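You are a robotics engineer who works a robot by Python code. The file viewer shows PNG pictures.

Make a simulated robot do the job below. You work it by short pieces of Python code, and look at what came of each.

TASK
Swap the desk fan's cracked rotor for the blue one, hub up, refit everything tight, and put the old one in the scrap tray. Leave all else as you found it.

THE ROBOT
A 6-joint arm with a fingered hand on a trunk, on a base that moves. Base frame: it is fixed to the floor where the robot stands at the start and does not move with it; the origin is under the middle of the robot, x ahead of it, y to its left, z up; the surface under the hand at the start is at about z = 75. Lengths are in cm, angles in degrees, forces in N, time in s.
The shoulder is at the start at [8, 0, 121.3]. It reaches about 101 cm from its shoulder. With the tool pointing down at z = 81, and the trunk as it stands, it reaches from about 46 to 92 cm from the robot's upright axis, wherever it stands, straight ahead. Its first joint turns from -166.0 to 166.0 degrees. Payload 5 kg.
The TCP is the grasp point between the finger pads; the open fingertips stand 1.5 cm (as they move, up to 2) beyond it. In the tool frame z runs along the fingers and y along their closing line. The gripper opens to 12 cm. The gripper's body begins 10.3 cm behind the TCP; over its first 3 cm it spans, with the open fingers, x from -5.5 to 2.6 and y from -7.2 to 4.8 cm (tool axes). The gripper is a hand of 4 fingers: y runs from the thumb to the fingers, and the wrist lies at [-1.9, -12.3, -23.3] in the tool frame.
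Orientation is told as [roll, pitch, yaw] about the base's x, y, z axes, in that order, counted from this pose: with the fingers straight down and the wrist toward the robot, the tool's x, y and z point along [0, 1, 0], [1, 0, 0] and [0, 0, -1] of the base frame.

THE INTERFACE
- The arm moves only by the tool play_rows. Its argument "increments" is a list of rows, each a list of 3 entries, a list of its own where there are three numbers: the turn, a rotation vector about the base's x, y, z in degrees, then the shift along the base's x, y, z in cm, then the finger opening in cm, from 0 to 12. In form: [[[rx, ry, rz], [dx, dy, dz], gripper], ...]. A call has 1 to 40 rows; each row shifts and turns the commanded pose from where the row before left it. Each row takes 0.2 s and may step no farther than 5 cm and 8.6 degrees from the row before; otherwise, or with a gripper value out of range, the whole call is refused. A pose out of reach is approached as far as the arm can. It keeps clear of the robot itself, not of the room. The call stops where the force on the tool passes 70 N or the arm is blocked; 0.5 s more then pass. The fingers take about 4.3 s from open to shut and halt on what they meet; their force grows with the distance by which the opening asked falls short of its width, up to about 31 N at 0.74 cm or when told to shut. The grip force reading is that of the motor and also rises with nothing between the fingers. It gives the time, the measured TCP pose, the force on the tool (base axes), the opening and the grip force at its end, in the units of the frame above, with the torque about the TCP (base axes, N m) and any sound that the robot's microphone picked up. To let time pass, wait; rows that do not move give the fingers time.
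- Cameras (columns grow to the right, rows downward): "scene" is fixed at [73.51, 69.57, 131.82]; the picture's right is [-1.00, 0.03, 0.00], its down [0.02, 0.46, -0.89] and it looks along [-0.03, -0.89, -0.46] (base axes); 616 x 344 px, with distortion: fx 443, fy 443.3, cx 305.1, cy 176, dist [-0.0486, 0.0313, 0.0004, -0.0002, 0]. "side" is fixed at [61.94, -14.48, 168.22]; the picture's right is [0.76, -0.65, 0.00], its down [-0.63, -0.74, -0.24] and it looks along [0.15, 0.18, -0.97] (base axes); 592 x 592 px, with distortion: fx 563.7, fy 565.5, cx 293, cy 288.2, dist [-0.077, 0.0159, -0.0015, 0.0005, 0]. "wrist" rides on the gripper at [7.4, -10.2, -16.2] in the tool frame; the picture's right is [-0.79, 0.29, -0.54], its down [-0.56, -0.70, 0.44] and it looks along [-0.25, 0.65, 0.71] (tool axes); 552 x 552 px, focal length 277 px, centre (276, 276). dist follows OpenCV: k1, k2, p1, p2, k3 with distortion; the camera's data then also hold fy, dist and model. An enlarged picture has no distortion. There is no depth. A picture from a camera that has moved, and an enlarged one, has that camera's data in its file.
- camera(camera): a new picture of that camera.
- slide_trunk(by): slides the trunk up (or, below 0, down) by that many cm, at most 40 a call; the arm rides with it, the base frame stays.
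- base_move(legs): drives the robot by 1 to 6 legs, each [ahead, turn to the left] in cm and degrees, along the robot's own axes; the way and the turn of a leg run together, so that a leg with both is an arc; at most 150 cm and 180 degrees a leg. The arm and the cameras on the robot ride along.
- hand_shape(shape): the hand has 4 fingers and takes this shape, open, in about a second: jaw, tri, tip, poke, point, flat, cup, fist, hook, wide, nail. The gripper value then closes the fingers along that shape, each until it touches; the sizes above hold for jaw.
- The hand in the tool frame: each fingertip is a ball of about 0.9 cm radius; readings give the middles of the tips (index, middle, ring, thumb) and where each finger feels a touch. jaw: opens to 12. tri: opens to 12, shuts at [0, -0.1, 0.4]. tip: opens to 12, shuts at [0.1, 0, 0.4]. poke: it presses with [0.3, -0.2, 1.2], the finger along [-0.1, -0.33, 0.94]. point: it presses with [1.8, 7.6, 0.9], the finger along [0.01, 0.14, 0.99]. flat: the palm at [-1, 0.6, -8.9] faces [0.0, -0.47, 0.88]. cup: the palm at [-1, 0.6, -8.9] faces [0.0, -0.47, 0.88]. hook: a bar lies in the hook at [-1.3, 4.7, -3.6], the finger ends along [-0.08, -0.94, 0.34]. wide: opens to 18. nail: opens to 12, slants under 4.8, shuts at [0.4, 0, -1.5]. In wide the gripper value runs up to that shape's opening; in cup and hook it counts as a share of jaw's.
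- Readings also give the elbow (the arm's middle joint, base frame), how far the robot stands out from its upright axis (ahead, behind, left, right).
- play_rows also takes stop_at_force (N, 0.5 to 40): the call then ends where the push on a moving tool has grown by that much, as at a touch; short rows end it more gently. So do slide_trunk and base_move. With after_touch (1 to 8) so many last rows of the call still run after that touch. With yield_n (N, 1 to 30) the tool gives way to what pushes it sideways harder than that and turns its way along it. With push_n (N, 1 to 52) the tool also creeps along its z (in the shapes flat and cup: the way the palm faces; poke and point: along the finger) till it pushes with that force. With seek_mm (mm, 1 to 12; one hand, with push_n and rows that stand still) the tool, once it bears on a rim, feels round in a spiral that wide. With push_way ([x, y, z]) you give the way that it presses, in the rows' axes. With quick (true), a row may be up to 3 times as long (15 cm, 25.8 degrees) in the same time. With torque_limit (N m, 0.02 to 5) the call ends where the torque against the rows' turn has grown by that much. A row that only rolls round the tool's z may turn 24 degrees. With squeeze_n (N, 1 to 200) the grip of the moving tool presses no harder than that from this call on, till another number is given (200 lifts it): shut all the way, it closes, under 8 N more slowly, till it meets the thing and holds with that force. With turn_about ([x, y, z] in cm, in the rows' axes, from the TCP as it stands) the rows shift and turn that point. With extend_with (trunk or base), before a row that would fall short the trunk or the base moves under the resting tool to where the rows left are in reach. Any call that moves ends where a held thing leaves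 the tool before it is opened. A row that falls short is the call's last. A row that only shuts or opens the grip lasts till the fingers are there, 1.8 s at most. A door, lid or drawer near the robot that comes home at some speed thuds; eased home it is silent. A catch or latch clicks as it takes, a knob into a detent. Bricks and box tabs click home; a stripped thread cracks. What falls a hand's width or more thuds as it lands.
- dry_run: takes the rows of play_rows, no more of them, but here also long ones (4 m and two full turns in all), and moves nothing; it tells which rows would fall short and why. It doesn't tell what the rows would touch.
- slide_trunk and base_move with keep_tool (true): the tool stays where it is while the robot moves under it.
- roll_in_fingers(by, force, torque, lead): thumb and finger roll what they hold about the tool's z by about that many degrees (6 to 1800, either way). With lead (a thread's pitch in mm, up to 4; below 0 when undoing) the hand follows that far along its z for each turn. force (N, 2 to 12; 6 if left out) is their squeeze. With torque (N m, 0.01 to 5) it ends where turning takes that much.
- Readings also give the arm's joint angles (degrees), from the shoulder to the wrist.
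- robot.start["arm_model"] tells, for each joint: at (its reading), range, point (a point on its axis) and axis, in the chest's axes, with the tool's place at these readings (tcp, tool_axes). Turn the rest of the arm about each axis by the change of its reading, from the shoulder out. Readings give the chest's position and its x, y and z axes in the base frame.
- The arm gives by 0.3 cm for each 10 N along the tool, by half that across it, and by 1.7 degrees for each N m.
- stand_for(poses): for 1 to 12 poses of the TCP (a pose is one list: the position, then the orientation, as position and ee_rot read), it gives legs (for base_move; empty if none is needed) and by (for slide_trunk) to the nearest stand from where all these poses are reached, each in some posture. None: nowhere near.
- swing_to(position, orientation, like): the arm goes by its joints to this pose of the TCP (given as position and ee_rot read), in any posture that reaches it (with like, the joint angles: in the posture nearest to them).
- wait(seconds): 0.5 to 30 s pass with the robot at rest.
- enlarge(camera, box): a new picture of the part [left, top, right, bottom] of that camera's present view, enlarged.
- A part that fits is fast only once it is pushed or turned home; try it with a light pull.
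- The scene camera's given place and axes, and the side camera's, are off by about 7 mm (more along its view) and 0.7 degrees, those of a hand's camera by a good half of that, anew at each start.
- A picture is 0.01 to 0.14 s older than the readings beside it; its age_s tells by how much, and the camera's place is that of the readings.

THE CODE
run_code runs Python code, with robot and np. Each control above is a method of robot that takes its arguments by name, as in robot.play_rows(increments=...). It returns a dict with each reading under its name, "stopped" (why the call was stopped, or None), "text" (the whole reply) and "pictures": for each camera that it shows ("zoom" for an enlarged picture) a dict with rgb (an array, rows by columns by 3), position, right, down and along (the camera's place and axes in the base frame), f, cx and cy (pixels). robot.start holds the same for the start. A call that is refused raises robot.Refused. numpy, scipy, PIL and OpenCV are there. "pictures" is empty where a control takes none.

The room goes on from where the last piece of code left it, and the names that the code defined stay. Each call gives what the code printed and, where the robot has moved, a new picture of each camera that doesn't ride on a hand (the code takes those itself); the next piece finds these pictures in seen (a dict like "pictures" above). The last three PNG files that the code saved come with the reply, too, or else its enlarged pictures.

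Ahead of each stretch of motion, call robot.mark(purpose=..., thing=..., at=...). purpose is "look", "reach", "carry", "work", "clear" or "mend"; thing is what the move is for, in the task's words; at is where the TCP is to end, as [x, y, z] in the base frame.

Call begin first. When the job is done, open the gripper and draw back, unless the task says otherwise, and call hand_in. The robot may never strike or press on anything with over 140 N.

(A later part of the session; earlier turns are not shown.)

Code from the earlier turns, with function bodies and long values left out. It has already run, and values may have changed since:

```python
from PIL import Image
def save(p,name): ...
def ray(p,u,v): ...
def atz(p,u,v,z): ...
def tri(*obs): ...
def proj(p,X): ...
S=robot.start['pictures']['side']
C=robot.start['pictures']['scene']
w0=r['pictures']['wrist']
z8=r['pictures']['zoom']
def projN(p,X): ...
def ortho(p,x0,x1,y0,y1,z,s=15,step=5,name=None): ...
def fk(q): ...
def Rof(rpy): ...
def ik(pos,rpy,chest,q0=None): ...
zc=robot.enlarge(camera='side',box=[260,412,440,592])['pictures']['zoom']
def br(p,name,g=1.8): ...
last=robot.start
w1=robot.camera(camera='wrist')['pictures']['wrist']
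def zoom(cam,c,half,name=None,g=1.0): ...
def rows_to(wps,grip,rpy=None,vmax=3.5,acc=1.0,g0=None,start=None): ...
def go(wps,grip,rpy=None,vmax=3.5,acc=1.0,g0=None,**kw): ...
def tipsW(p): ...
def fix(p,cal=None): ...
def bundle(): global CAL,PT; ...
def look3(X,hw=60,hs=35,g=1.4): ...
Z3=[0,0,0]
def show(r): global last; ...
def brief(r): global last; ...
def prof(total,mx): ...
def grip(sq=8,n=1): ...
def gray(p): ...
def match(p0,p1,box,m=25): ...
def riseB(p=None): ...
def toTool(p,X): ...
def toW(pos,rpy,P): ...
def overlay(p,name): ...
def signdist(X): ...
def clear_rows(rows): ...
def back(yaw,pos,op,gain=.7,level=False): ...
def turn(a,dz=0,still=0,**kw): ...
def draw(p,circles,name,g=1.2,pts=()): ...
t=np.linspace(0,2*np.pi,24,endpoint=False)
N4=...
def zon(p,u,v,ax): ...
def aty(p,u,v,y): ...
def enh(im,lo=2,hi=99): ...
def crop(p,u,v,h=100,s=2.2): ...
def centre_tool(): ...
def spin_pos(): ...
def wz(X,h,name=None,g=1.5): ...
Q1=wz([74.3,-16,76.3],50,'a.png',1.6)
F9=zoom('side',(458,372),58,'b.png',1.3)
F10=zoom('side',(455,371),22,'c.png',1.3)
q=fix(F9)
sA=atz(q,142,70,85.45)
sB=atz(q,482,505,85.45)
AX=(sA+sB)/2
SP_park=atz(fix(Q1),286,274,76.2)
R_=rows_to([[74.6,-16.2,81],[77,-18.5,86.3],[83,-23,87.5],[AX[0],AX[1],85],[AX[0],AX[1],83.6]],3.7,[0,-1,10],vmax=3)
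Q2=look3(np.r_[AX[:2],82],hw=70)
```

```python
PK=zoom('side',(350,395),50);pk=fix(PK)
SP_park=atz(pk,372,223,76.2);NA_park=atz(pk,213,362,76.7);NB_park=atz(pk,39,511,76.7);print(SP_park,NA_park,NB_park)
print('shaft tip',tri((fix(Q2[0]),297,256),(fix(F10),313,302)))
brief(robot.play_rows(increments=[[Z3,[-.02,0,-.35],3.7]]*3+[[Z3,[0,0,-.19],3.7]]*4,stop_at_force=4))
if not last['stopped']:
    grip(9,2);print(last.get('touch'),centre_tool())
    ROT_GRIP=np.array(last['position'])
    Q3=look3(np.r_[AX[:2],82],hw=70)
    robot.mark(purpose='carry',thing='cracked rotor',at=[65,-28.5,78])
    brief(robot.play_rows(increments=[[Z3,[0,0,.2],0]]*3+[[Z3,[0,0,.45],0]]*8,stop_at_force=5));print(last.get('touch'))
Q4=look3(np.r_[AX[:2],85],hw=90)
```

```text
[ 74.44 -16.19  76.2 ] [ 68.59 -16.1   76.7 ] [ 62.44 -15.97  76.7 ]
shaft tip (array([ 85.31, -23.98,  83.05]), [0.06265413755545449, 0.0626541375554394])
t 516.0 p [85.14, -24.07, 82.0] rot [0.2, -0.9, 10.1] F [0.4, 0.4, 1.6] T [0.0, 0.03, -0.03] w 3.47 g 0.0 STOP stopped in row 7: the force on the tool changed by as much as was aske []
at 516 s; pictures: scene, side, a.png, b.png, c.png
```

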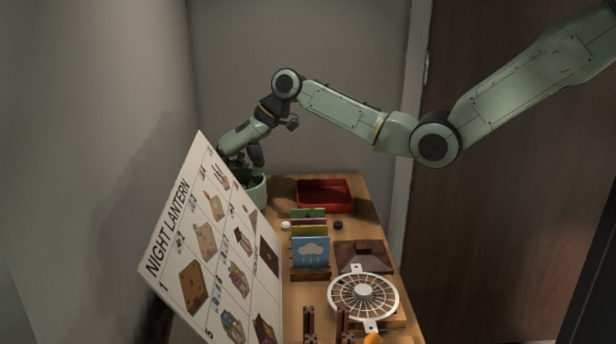

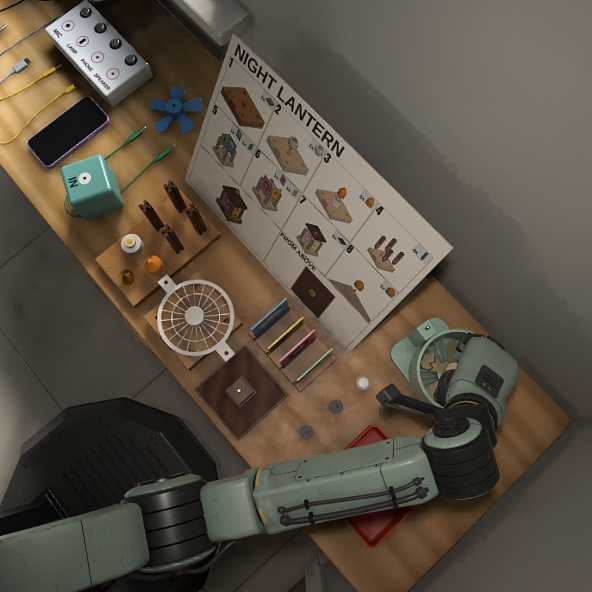

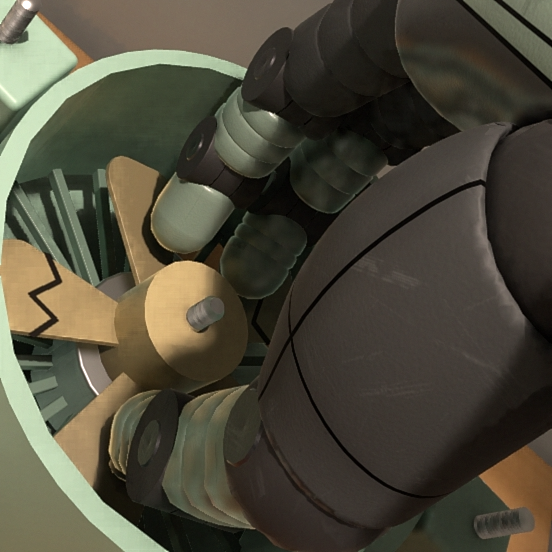

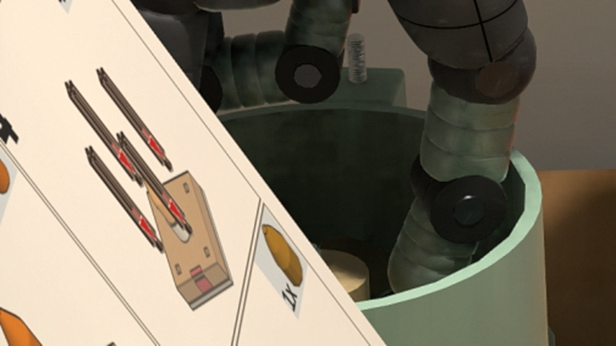

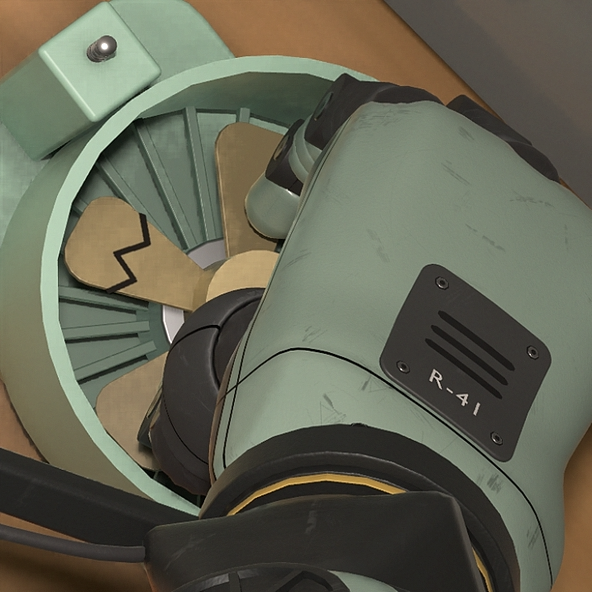

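```python
print(last.get('touch'))
brief(robot.play_rows(increments=[[Z3,Z3,0]]*2,squeeze_n=9));print(last.get('touch'),centre_tool(),last['fingertips'])
ROT_GRIP=np.array(last['position'])
Q3=look3(np.r_[AX[:2],82],hw=70)
robot.mark(purpose='carry',thing='cracked rotor',at=[65,-28.5,78])
brief(robot.play_rows(increments=[[Z3,[0,0,.2],0]]*3+[[Z3,[0,0,.45],0]]*8,stop_at_force=7));print(last.get('touch'))
Q4=look3(np.r_[AX[:2],85],hw=90)
```

```text
[None, [-0.88, 2.52, 1.56], None, [-0.7, -3.08, 1.48]]
t 517.7 p [85.21, -24.03, 81.93] rot [0.2, -0.9, 10.1] F [1.12, 0.32, 0.48] T [-0.04, -0.02, -0.01] w 2.08 g 7.3  []
[[0.77, 1.28, 0.54], [-0.68, 1.42, 0.42], None, [-0.06, -1.42, 0.37]] [-0.06  0.  ] [[1.25, 1.72, 0.53], [-1.23, 1.82, 0.55], [-3.28, -0.65, -7.41], [-0.02, -2.16, 0.29]]
t 520.2 p [85.19, -24.13, 86.09] rot [0.2, -0.9, 10.1] F [0.3, -0.7, -1.2] T [0.03, 0.02, 0.01] w 2.09 g 7.4  []
[[0.74, 1.35, 0.5], [-0.67, 1.38, 0.48], None, [-0.12, -1.42, 0.42]]
at 520 s; pictures: scene, side, a.png, b.png, c.png
```

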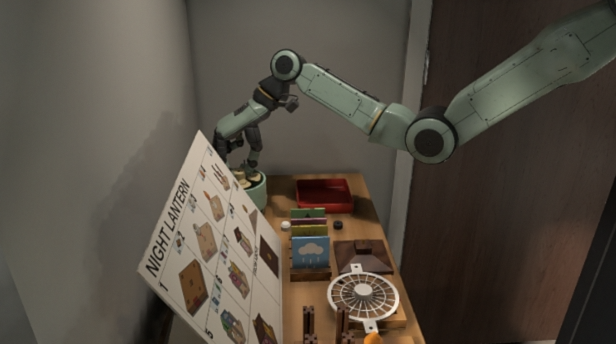

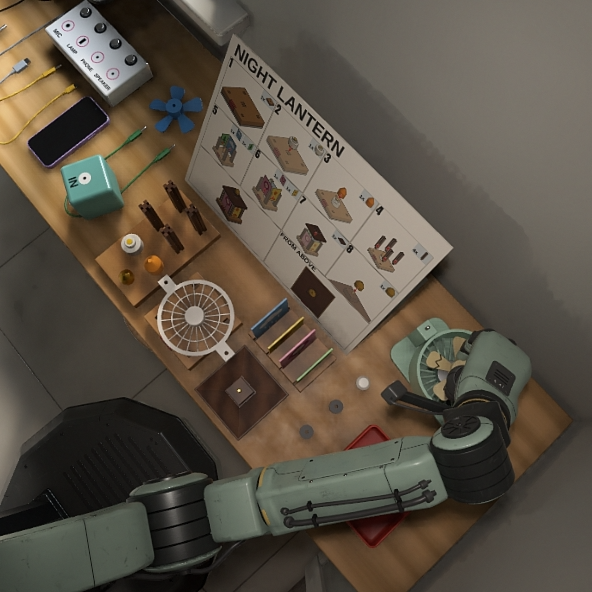

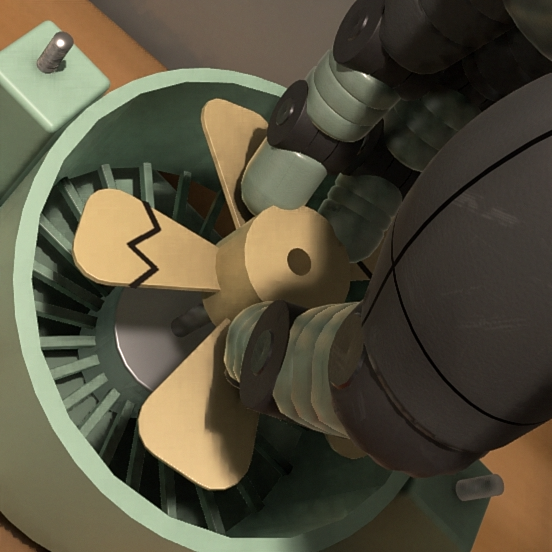

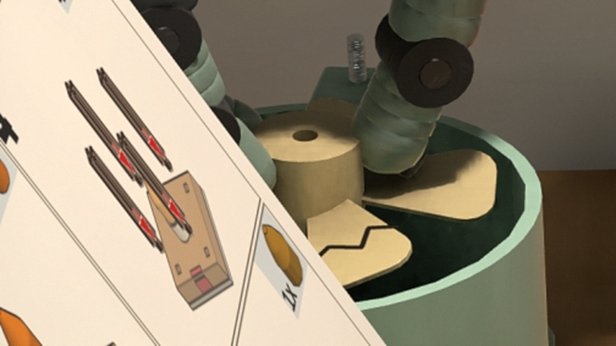

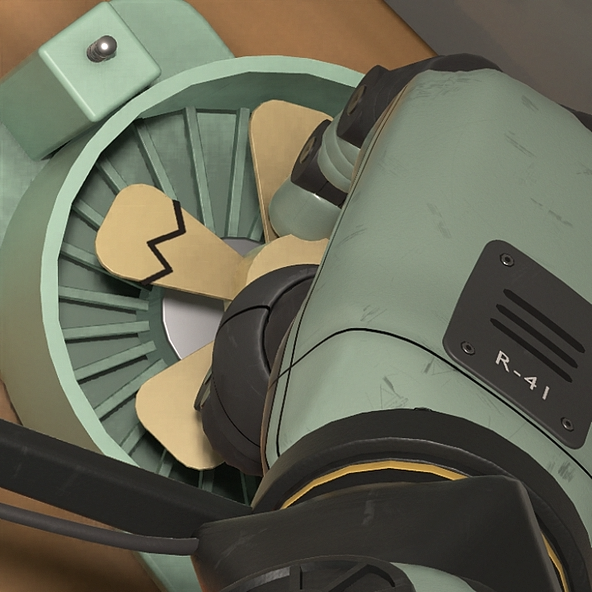

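```python
fz=fix(zc);TC=np.mean([atz(fz,u,v,78) for u,v in [(368,41),(557,246),(367,443),(177,224)]],0);print(TC)
R_=rows_to([[84.8,-24.2,88],[76,-26.5,88],[TC[0]+1,TC[1],84],[TC[0],TC[1],81],[TC[0],TC[1],78.8]],0,[0,0,0],vmax=3)
brief(robot.play_rows(increments=R_))
brief(robot.play_rows(increments=[[Z3,[0,0,-.2],0]]*4+[[Z3,[0,0,-.12],0]]*9,stop_at_force=3));print(last.get('touch'))
Q5=look3(np.r_[TC[:2],77],hw=120,hs=50)
F11=zoom('side',(458,372),58,'c.png',1.3)
```

```text
[ 64.89 -28.72  78.  ]
t 523.1 p [64.87, -28.67, 78.71] rot [-0.4, -0.1, -0.2] F [0.6, -0.5, 0.8] T [0.02, 0.0, -0.02] w 2.06 g 9.3  []
t 525.3 p [64.93, -28.71, 78.0] rot [-0.4, -0.2, -0.1] F [-0.4, -0.6, 0.5] T [0.02, 0.0, 0.0] w 2.08 g 8.8 STOP stopped in row 8: the force on the tool changed by as much as was aske []
[[0.82, 1.34, 0.54], [-0.66, 1.44, 0.47], None, [-0.06, -1.43, 0.34]]
at 525 s; pictures: scene, side, a.png, b.png, c.png
```

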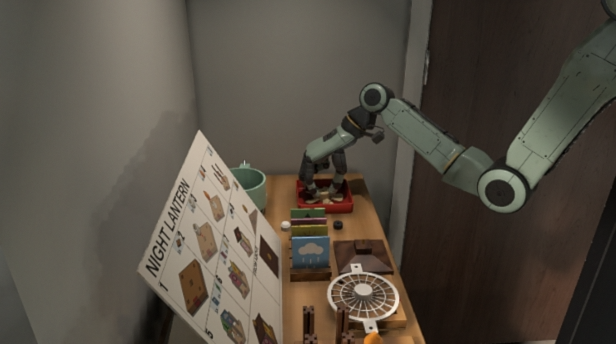

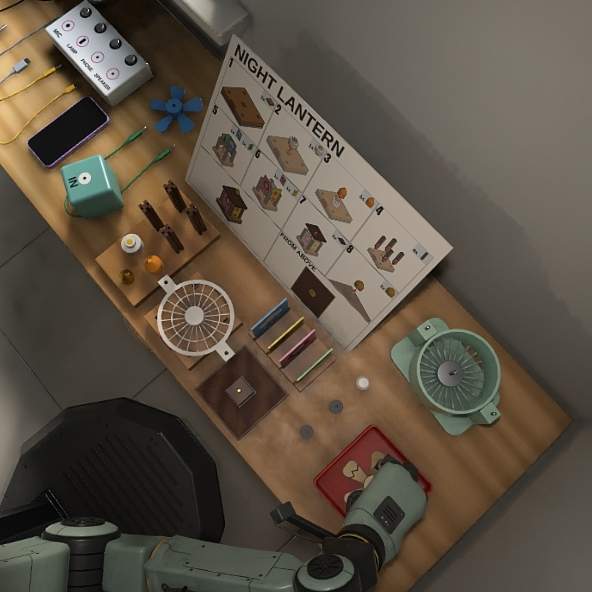

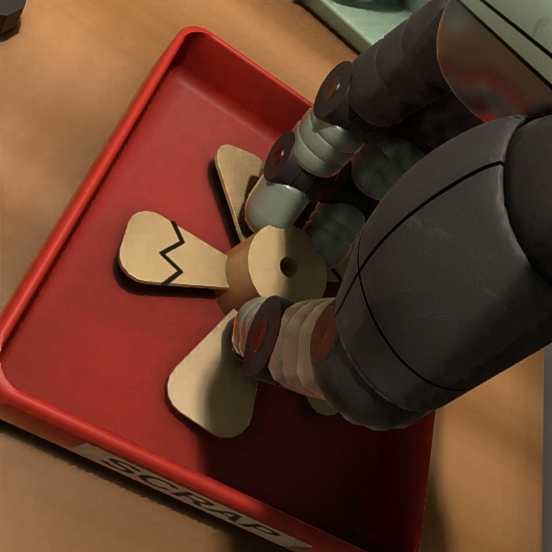

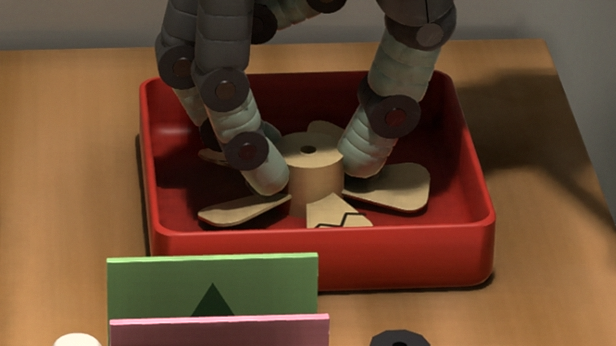

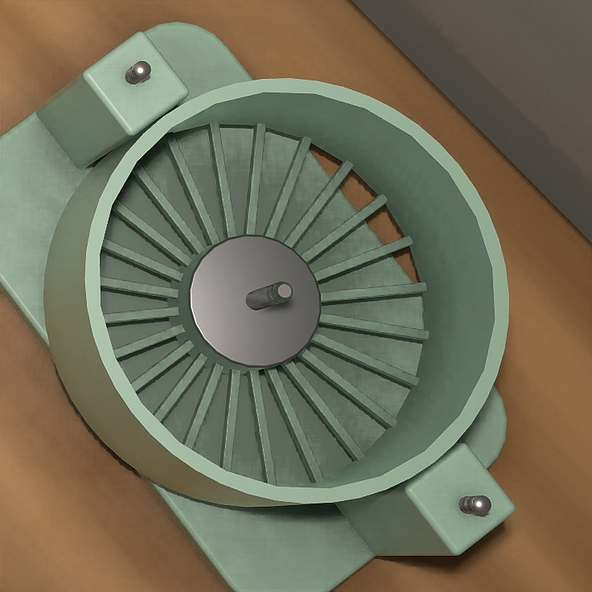

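```python
robot.mark(purpose='clear',thing='cracked rotor',at=[65,-28.6,82])
brief(robot.play_rows(increments=[[Z3,[0,0,.15],4.0],[Z3,Z3,4.0]]))
print('sill',tri((fix(S),226,47),(fix(w0),279,184),(fix(w1),231,254)),'post',tri((fix(N4[1]),74,252),(fix(z8),337,470)),tri((fix(N4[1]),74,252),(fix(z8),394,428)))
BL=PT['blue']
robot.mark(purpose='reach',thing='blue rotor',at=[BL[0],BL[1],77.45])
R_=rows_to([[65.2,-28.2,82],[68,-16,89.5],[72,8,91],[76,32,90],[80.5,41.3,85],[BL[0],BL[1],79.6]],4.2,[0,-1,15],vmax=4);print(clear_rows(R_).round(1))
dr=robot.dry_run(increments=R_)['text'];print(dr)
if dr.startswith('every row') and clear_rows(R_).min()>1.5 and last['width']>3.4:
    brief(robot.play_rows(increments=R_))
    B1=wz(BL,70,'a.png');B1s=zoom('side',proj(fix(S),BL),50,'b.png',1.4)
```

```text
t 526.1 p [64.82, -28.64, 78.08] rot [-0.4, -0.2, -0.1] F [0.4, 0.4, -0.2] T [0.0, 0.0, 0.02] w 2.35 g 0.0  []
sill (array([91.11, 36.45, 92.32]), [0.1589693154783763, 0.09308166787337806, 0.06703828085835924]) post (array([68.23, 24.84, 89.4 ]), [2.7028119462541484, 2.7028119462541587]) (array([70.65, 24.8 , 89.52]), [0.283250332930249, 0.283250332930235])
[17.8 17.9 17.5 15.6 13.4 11.3  9.7  8.9  8.4  7.9  7.4  6.8  6.2  5.6
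  5.   4.4  3.8  2.9  2.6  2.1  3.1  4.9  6.3  7.   7.4]
every row is in reach
fingertips at the last pose, as now bent (base frame): [[83.6, 44.6, 79.1], [84.3, 42.4, 79.1], [82.2, 39.5, 87.3], [79.6, 42.3, 79.2]]
at 526 s; pictures: scene, side
```

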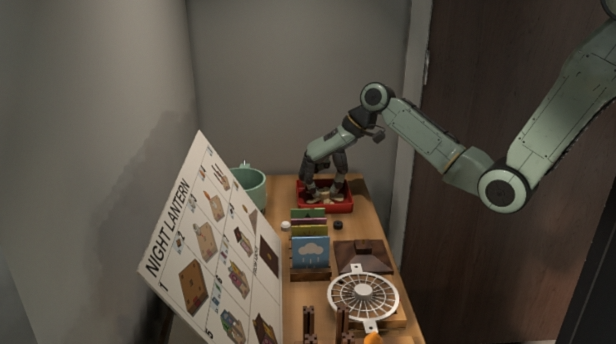

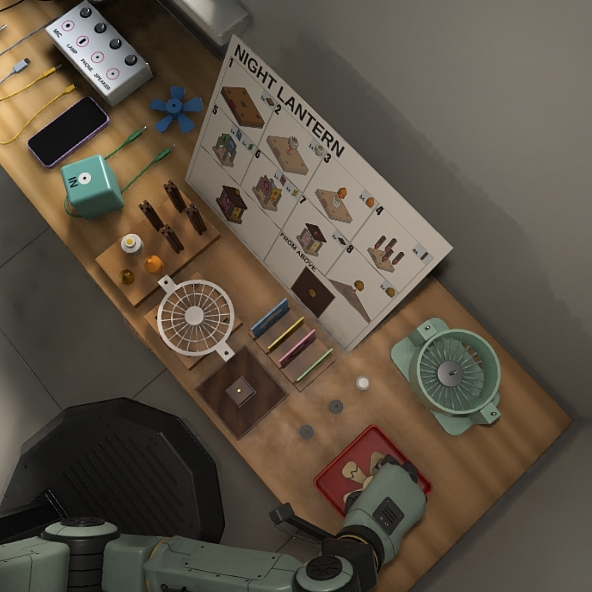

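```python
T1=zoom('side',(172,217),50,'a.png',1.6)
T2=zoom('scene',(330,320),45,'b.png',1.6)
a=Image.fromarray(np.clip(w0['rgb'][320:420,200:300]*1.6,0,255).astype('u1')).resize((600,600),Image.BICUBIC)
b=Image.fromarray(np.clip(w1['rgb'][415:515,155:255]*1.6,0,255).astype('u1')).resize((600,600),Image.BICUBIC)
Image.fromarray(np.hstack([np.array(a),np.array(b)])).save('c.png')
```

```text
at 526 s; pictures: a.png, b.png, c.png
```

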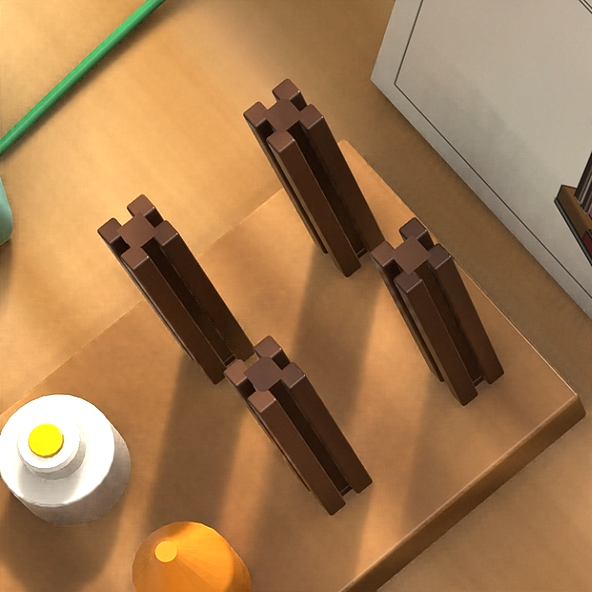

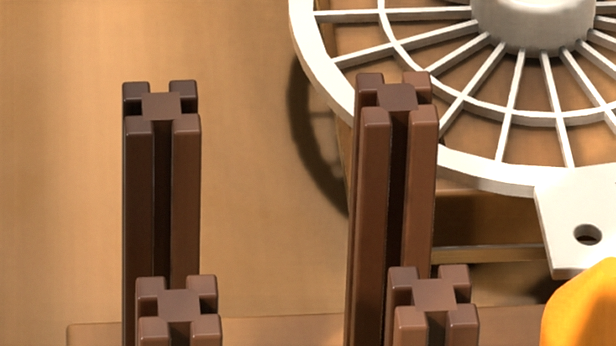

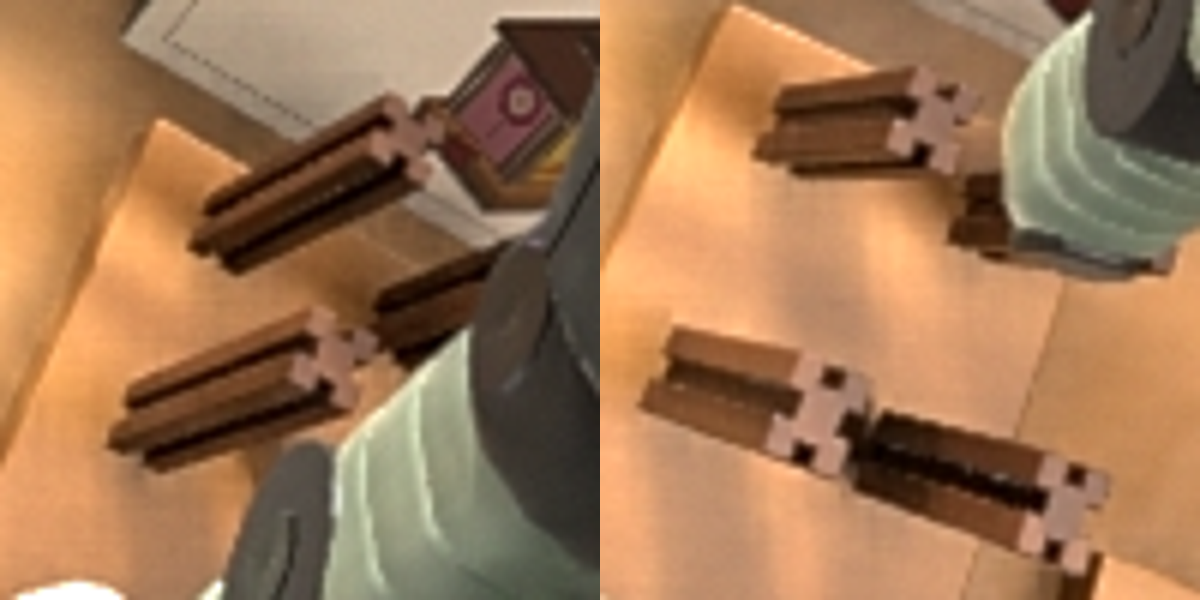

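```python
posts=[tri((fix(T1),*a),(fix(T2),*b)) for a,b in [((412,254),(161,104)),((265,373),(397,97)),((284,116),(178,302)),((137,231),(434,293))]];print(posts)
zt=max(p[0][2] for p in posts)
brief(robot.play_rows(increments=[[Z3,Z3,4.2]]))
R_=rows_to([[65.2,-28.2,82],[68,-16,89.5],[72,8,max(91,zt+4.5)],[75.5,32,max(90,zt+4)],[80.5,41.5,85],[BL[0],BL[1],79.6]],4.2,[0,-1,15],vmax=4);print(clear_rows(R_).round(1))
dr=robot.dry_run(increments=R_)['text'];print(dr)
if dr.startswith('every row') and clear_rows(R_).min()>1.5 and last['width']>3.2:
    brief(robot.play_rows(increments=R_))
    B1=wz(BL,70,'a.png');B1s=zoom('side',proj(fix(S),BL),50,'b.png',1.4)
```

```text
[(array([70.8 , 21.16, 86.09]), [0.06189917989078502, 0.061899179890779435]), (array([65.79, 21.09, 86.09]), [0.05763177051663821, 0.05763177051661399]), (array([70.67, 26.53, 86.08]), [0.04579807534317468, 0.04579807534316759]), (array([65.66, 26.47, 86.12]), [0.055608264133145326, 0.05560826413313068])]
t 526.8 p [64.82, -28.64, 78.09] rot [-0.4, -0.2, -0.1] F [0.21, 0.22, 0.02] T [-0.01, 0.0, -0.05] w 4.05 g 0.0  []
[17.8 17.9 17.5 15.6 13.3 11.3  9.6  8.9  8.4  7.9  7.4  6.8  6.2  5.7
  5.2  4.6  4.   3.3  3.1  2.5  3.4  5.1  6.3  7.1  7.4]
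every row is in reach
fingertips at the last pose, as now bent (base frame): [[84.6, 44.7, 79.1], [85.1, 42.6, 79.1], [81.9, 39.4, 86.1], [79.0, 42.1, 79.2]]
t 532.3 p [81.92, 42.9, 79.5] rot [0.1, -0.6, 15.2] F [0.1, 0.6, -0.3] T [0.04, 0.0, 0.02] w 4.09 g 0.0  []
at 532 s; pictures: scene, side, a.png, b.png
```

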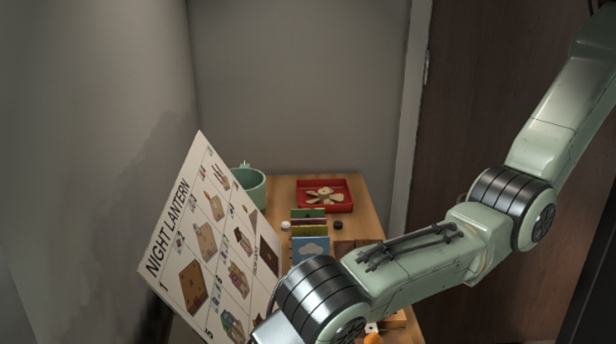

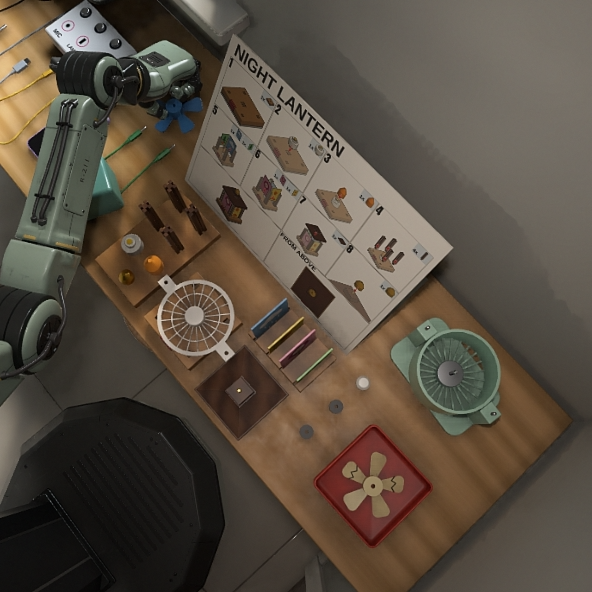

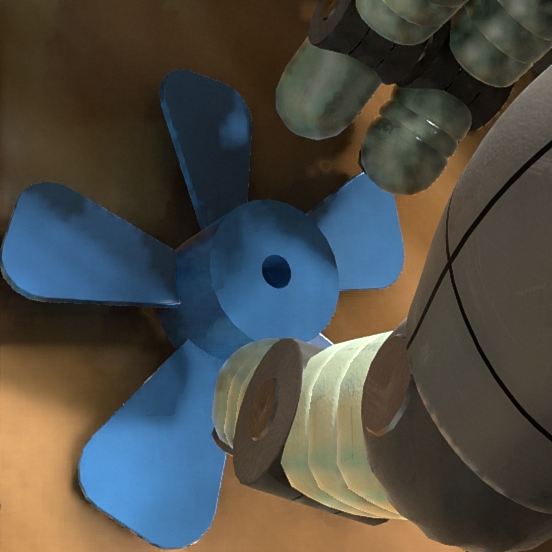

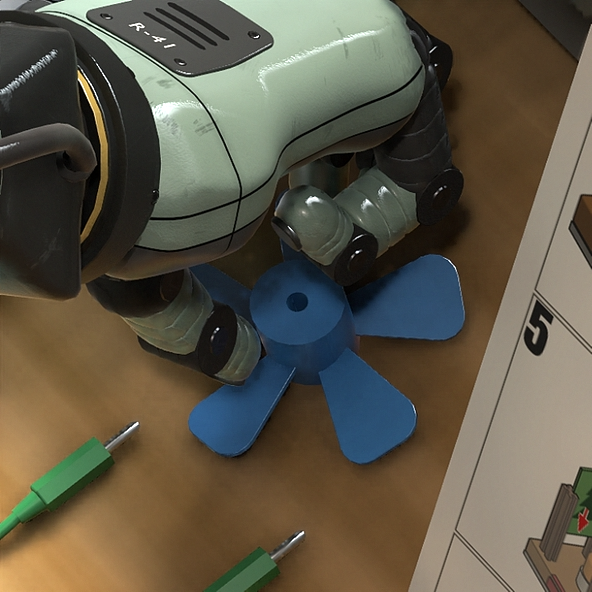

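```python
X,_=tri((fix(B1),276,271),(fix(B1s),297,302));print(X,_)
d=np.array([X[0],X[1],77.5])-last['position'];print(d)
brief(robot.play_rows(increments=[[Z3,[d[0]/3,d[1]/3,-.45],4.0]]*3+[[Z3,[0,0,(d[2]+1.35)/4],4.0]]*4,stop_at_force=3))
print(last.get('touch'))
grip(9,2);print(last.get('touch'),centre_tool(),last['fingertips'])
BLUE_GRIP=np.array(last['position'])
def inhand(name=None,g=1.5): return zoom('wrist',(265,340),70,name,g)
B2=inhand('a.png')
robot.mark(purpose='carry',thing='blue rotor',at=[AX[0],AX[1],82.0])
brief(robot.play_rows(increments=[[Z3,[0,0,.4],0],[Z3,[0,0,.8],0],[Z3,[0,0,.8],0]]));print(last.get('touch'))
B3=inhand('b.png');B3s=zoom('side',proj(fix(S),BL),50,'c.png',1.4)
```

```text
[81.84 42.91 77.3 ] [0.0423694397023405, 0.04236943970234448]
[-0.08  0.01 -2.  ]
t 534.2 p [81.8, 42.94, 77.62] rot [0.1, -0.7, 15.1] F [-0.3, -0.8, 2.0] T [-0.01, 0.03, 0.01] w 3.99 g 0.0  []
[None, [-0.78, 2.57, 1.49], None, [-0.76, -3.35, 1.43]]
t 536.3 p [81.91, 42.79, 77.55] rot [0.0, -0.7, 15.0] F [-0.1, 0.16, 1.93] T [-0.04, 0.06, -0.03] w 1.94 g 9.3  []
[[0.83, 1.11, 0.57], [-0.77, 0.91, 0.41], None, [-0.05, -1.66, 0.55]] [ 0.31 -0.19] [[1.13, 1.83, 0.5], [-1.11, 1.46, 0.42], [-3.34, -0.85, -7.4], [-0.1, -2.33, 0.32]]
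t 537.3 p [82.0, 42.88, 79.59] rot [0.1, -0.7, 15.1] F [-0.5, -0.6, -0.3] T [0.0, 0.01, 0.0] w 1.94 g 8.8  []
[[0.99, 1.14, 0.56], [-0.72, 0.95, 0.54], None, [0.04, -1.65, 0.32]]
at 537 s; pictures: scene, side, a.png, b.png, c.png
```

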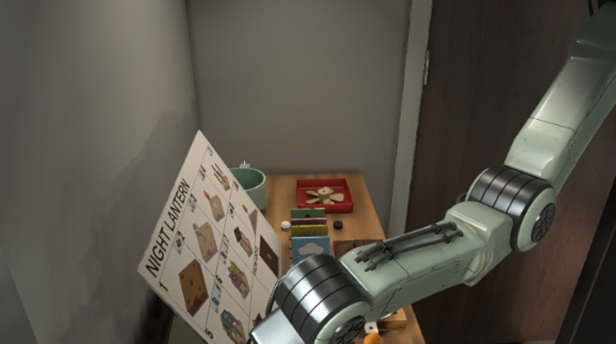

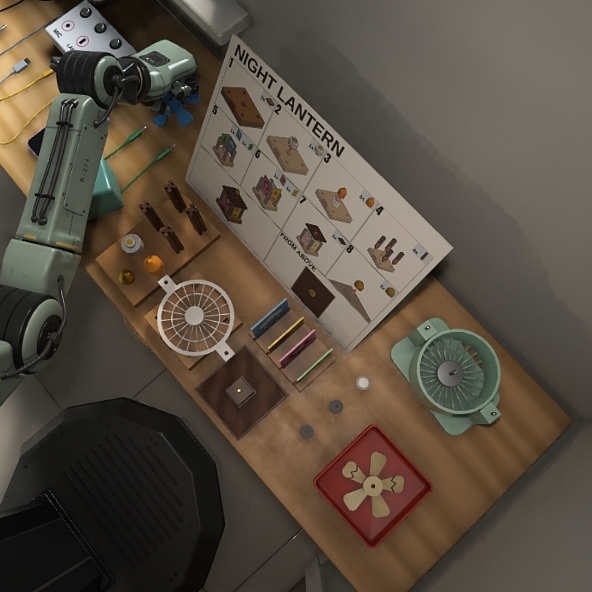

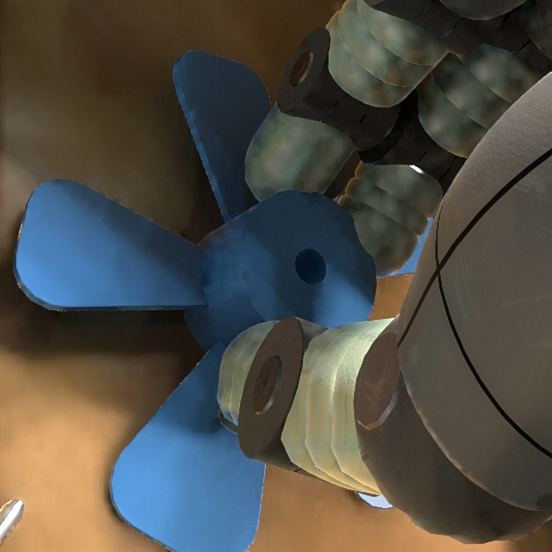

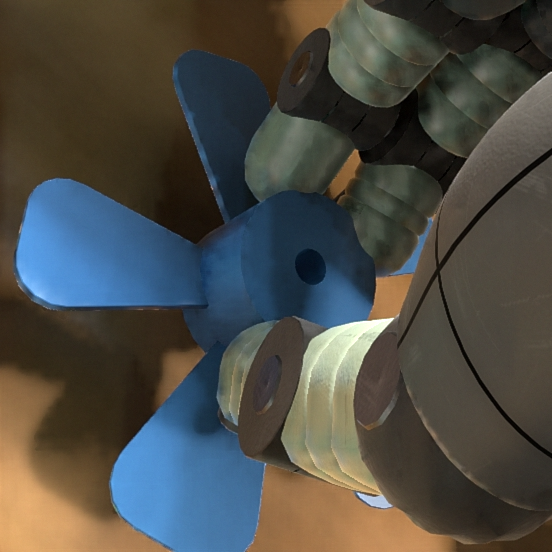

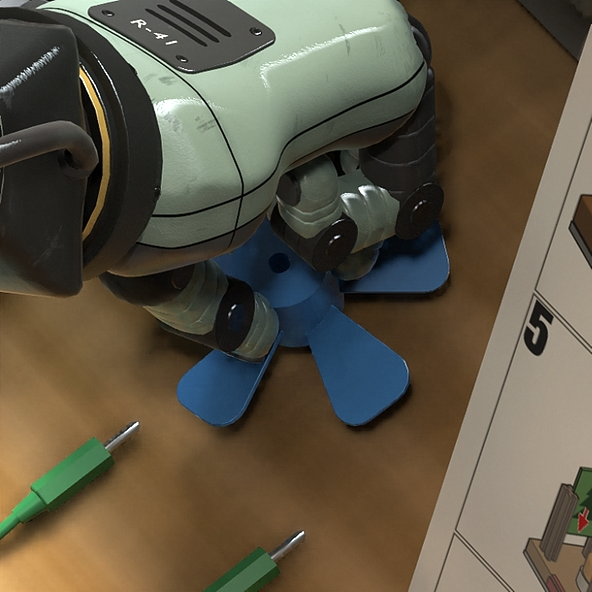

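```python
off=Rof([0,-.7,35])@np.array([.2,-.2,0]);print(off)
R_=rows_to([[80.3,41.8,86],[75,34,91],[72,10,91],[73,-12,90.3],[81,-22.5,89.5],[AX[0]-off[0],AX[1]-off[1],87.3]],0,[0,-.7,35],vmax=3.6,acc=.9);print(clear_rows(R_).round(1))
RP=np.c_[4.8*np.cos(t),4.8*np.sin(t),0*t-2.4];p=np.array(last['position']);o=[]
for rv,d,g in R_:
    p=p+d;o.append(signdist(RP+p).min())
print(np.round(o,1))
dr=robot.dry_run(increments=R_)['text'];print(dr)
if dr.startswith('every row') and clear_rows(R_).min()>1.5 and min(o)>1.5:
    brief(robot.play_rows(increments=R_));print(last.get('touch'))
    B4=look3(np.r_[AX[:2],85.5],hw=90)
```

```text
[-0.28  0.05 -0.  ]
[7.3 6.8 6.1 5.1 4.6 4.1 4.6 4.4 5.1 5.6 6.1 6.4 6.7 6.8 6.8 6.8 6.8 6.7
 6.5 6.2 5.6 5.4 5.8 6.9 7.9 8.4 8.5]
[7.7 7.2 6.3 4.9 3.5 2.8 2.6 3.1 3.7 4.2 4.6 4.9 5.1 5.2 5.3 5.2 5.1 5.
 4.8 4.6 4.6 5.  5.9 7.1 8.  8.7 9. ]
every row is in reach
fingertips at the last pose, as now bent (base frame): [[86.3, -22.2, 86.8], [87.3, -24.2, 86.9], [86.9, -27.2, 95.1], [83.6, -25.5, 87.0]]
t 543.1 p [85.59, -24.16, 87.07] rot [0.2, -0.8, 34.9] F [0.6, -0.2, 0.2] T [0.0, 0.01, 0.03] w 1.91 g 8.8  []
[[0.98, 1.14, 0.46], [-0.76, 0.91, 0.42], None, [0.02, -1.56, 0.44]]
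at 543 s; pictures: scene, side, a.png, b.png, c.png
```

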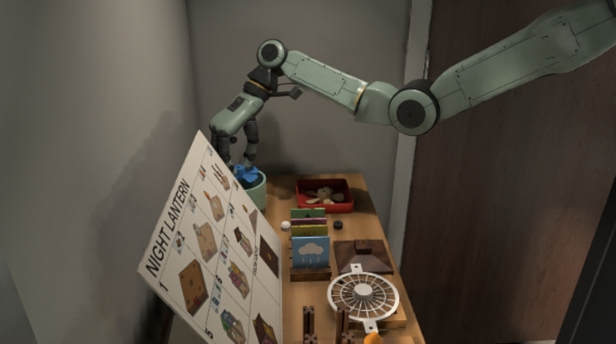

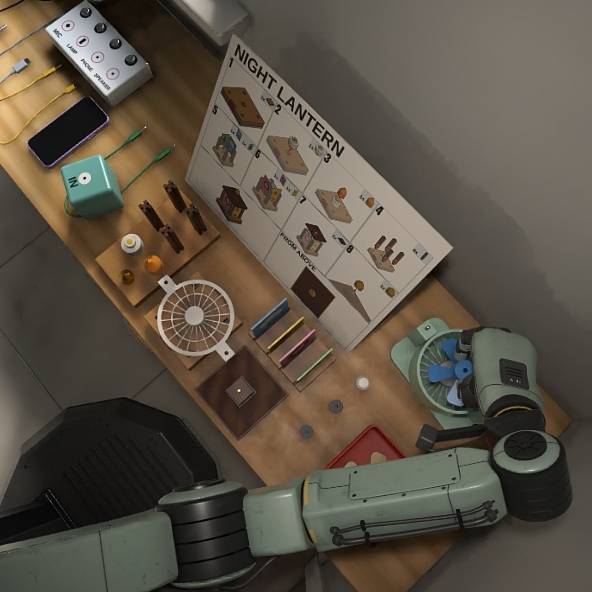

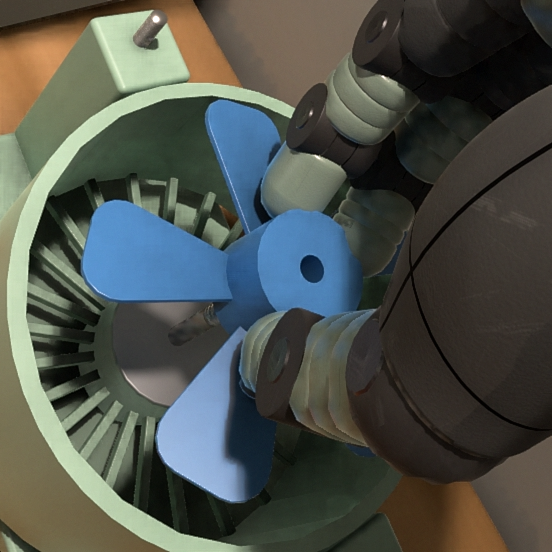

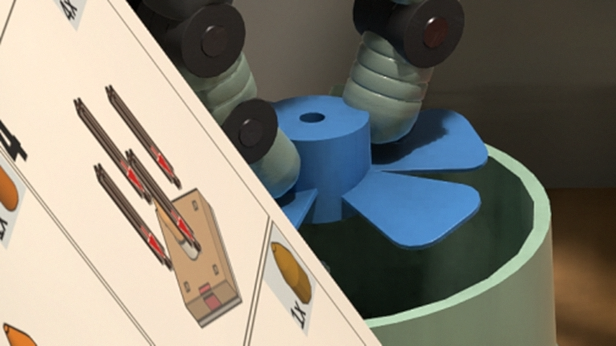

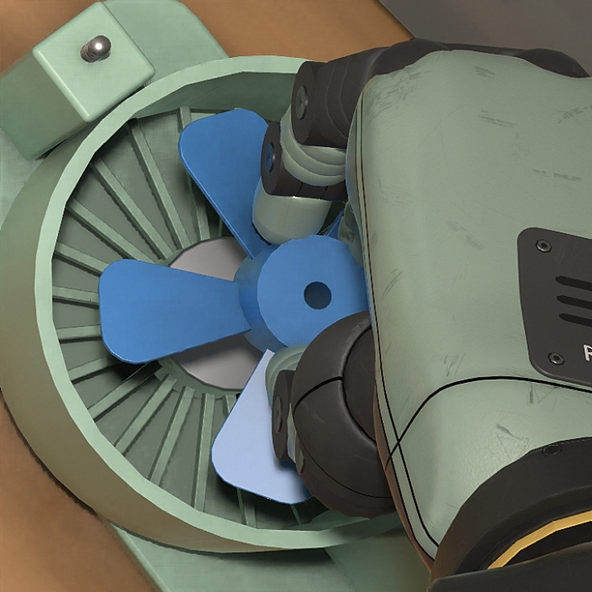

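```python
H,_=tri((fix(B4[2]),318,295),(fix(B4[1]),311,117));print('hole',H,_,toTool(B4[0],H))
print('wrist',atz(fix(B4[0]),312,268,H[2]),'shaft base by wrist',atz(fix(B4[0]),178,335,79.55),'studA',atz(fix(B4[0]),159,17,85.45))
SH=tri((fix(F10),313,302),(fix(B4[1]),320,262));print('shaft',SH, zon(fix(F11),256,300,AX))
cs=[(H,1.45),(H-[0,0,2.25],1.45),(H-[0,0,1.9],4.6)]
draw(B4[0],cs,'a.png');draw(B4[1],cs,'b.png',1.5,[np.r_[AX[:2],82.95]]);draw(B4[2],cs,'c.png')
```

```text
hole [ 85.28 -24.27  87.09] [0.0057473890043968105, 0.005747389004419179] [ 0.09 -0.32 -0.03]
wrist [ 85.27 -24.33  87.09] shaft base by wrist [ 85.37 -24.14  79.55] studA [ 86.03 -16.38  85.45]
shaft (array([ 85.3 , -24.06,  82.87]), [0.028237639060203747, 0.028237639060199278]) [ 85.32 -24.06  79.71]
at 543 s; pictures: a.png, b.png, c.png
```

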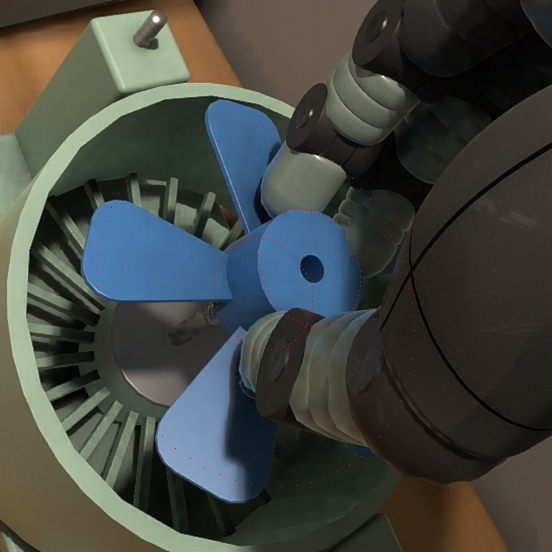

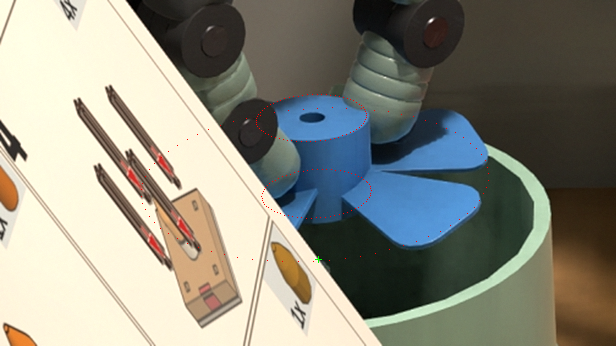

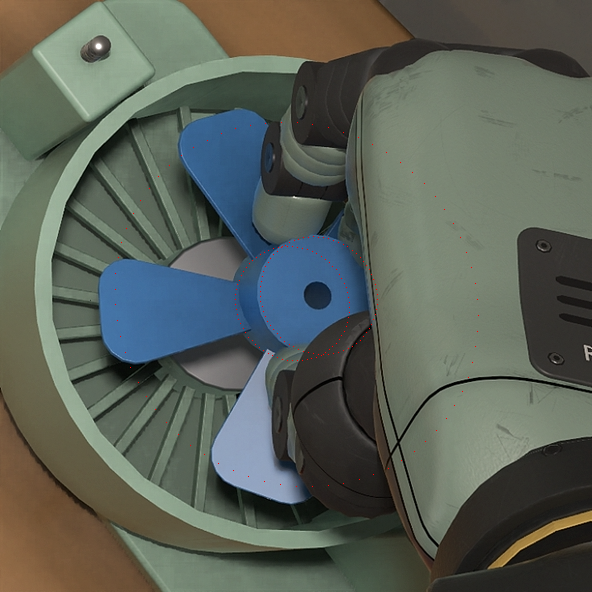

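```python
def blue_pos(guess):
    a=zoom('side',proj(fix(S),np.r_[AX[:2],85.5]),50);b=zoom('scene',proj(fix(C),np.r_[AX[:2],85.5]),35)
    m=match(B4[2],a,(293,270,343,320),m=70);n=match(B4[1],b,(296,107,330,128),m=100)
    return tri((fix(a),318+m[0],295+m[1]),(fix(b),311+n[0],117+n[1])),m[2],n[2],atz(fix(a),318+m[0],295+m[1],guess)
d=np.array([85.31,-24.06,85.45])-H
brief(robot.play_rows(increments=[[Z3,(d*f).tolist(),0] for f in (.3,.4,.3)]))
bp=blue_pos(85.45);print(bp)
B5=look3(np.r_[AX[:2],85.5],hw=90)
```

```text
t 544.2 p [85.49, -24.01, 85.54] rot [0.1, -0.8, 34.8] F [-0.6, -0.9, -0.1] T [0.02, -0.05, 0.01] w 1.93 g 8.9  []
((array([ 85.28, -24.09,  85.64]), [0.0026187408895979704, 0.00261874088960587]), np.float64(0.9704586267471313), np.float64(0.9848249554634094), array([ 85.33, -24.11,  85.45]))
at 544 s; pictures: scene, side, a.png, b.png, c.png
```

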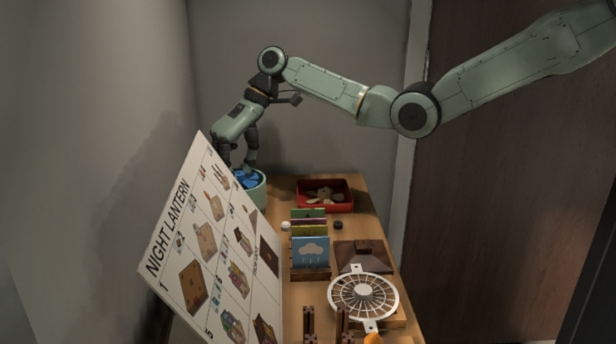

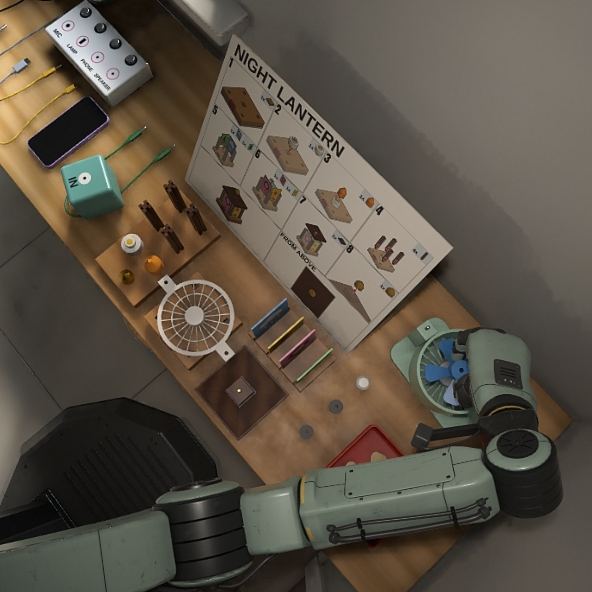

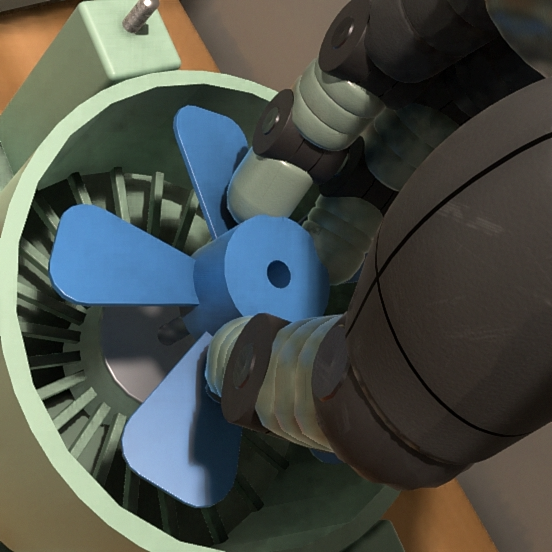

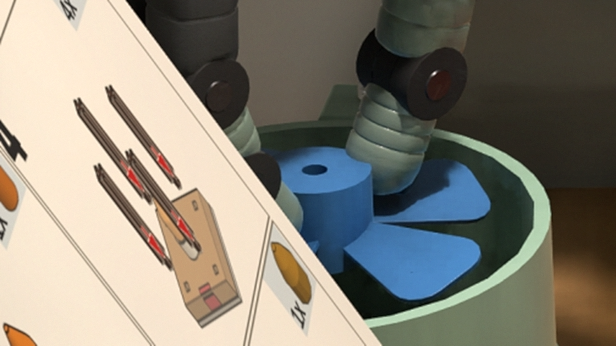

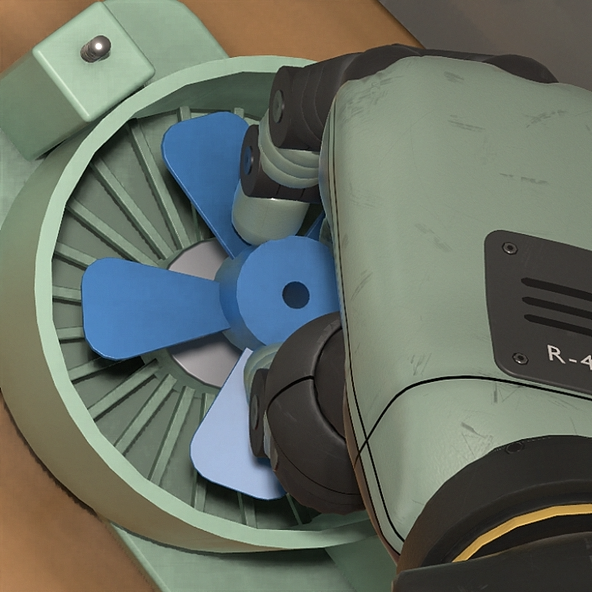

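```python
brief(robot.play_rows(increments=[[Z3,[.005,.005,-.15],0]]*6+[[Z3,[0,0,-.3],0]]*8+[[Z3,[0,0,-.12],0]]*8,stop_at_force=5));print(last.get('touch'))
B6=look3(np.r_[AX[:2],82],hw=70)
```

```text
t 546.8 p [85.65, -23.95, 84.3] rot [0.0, -0.8, 34.9] F [-0.3, -0.6, 0.7] T [-0.01, 0.0, 0.02] w 1.93 g 8.5 STOP stopped in row 10: the force on the tool changed by as much as was ask []
[[0.9, 1.1, 0.54], [-0.64, 0.85, 0.44], None, [0.02, -1.71, 0.38]]
at 547 s; pictures: scene, side, a.png, b.png, c.png
```

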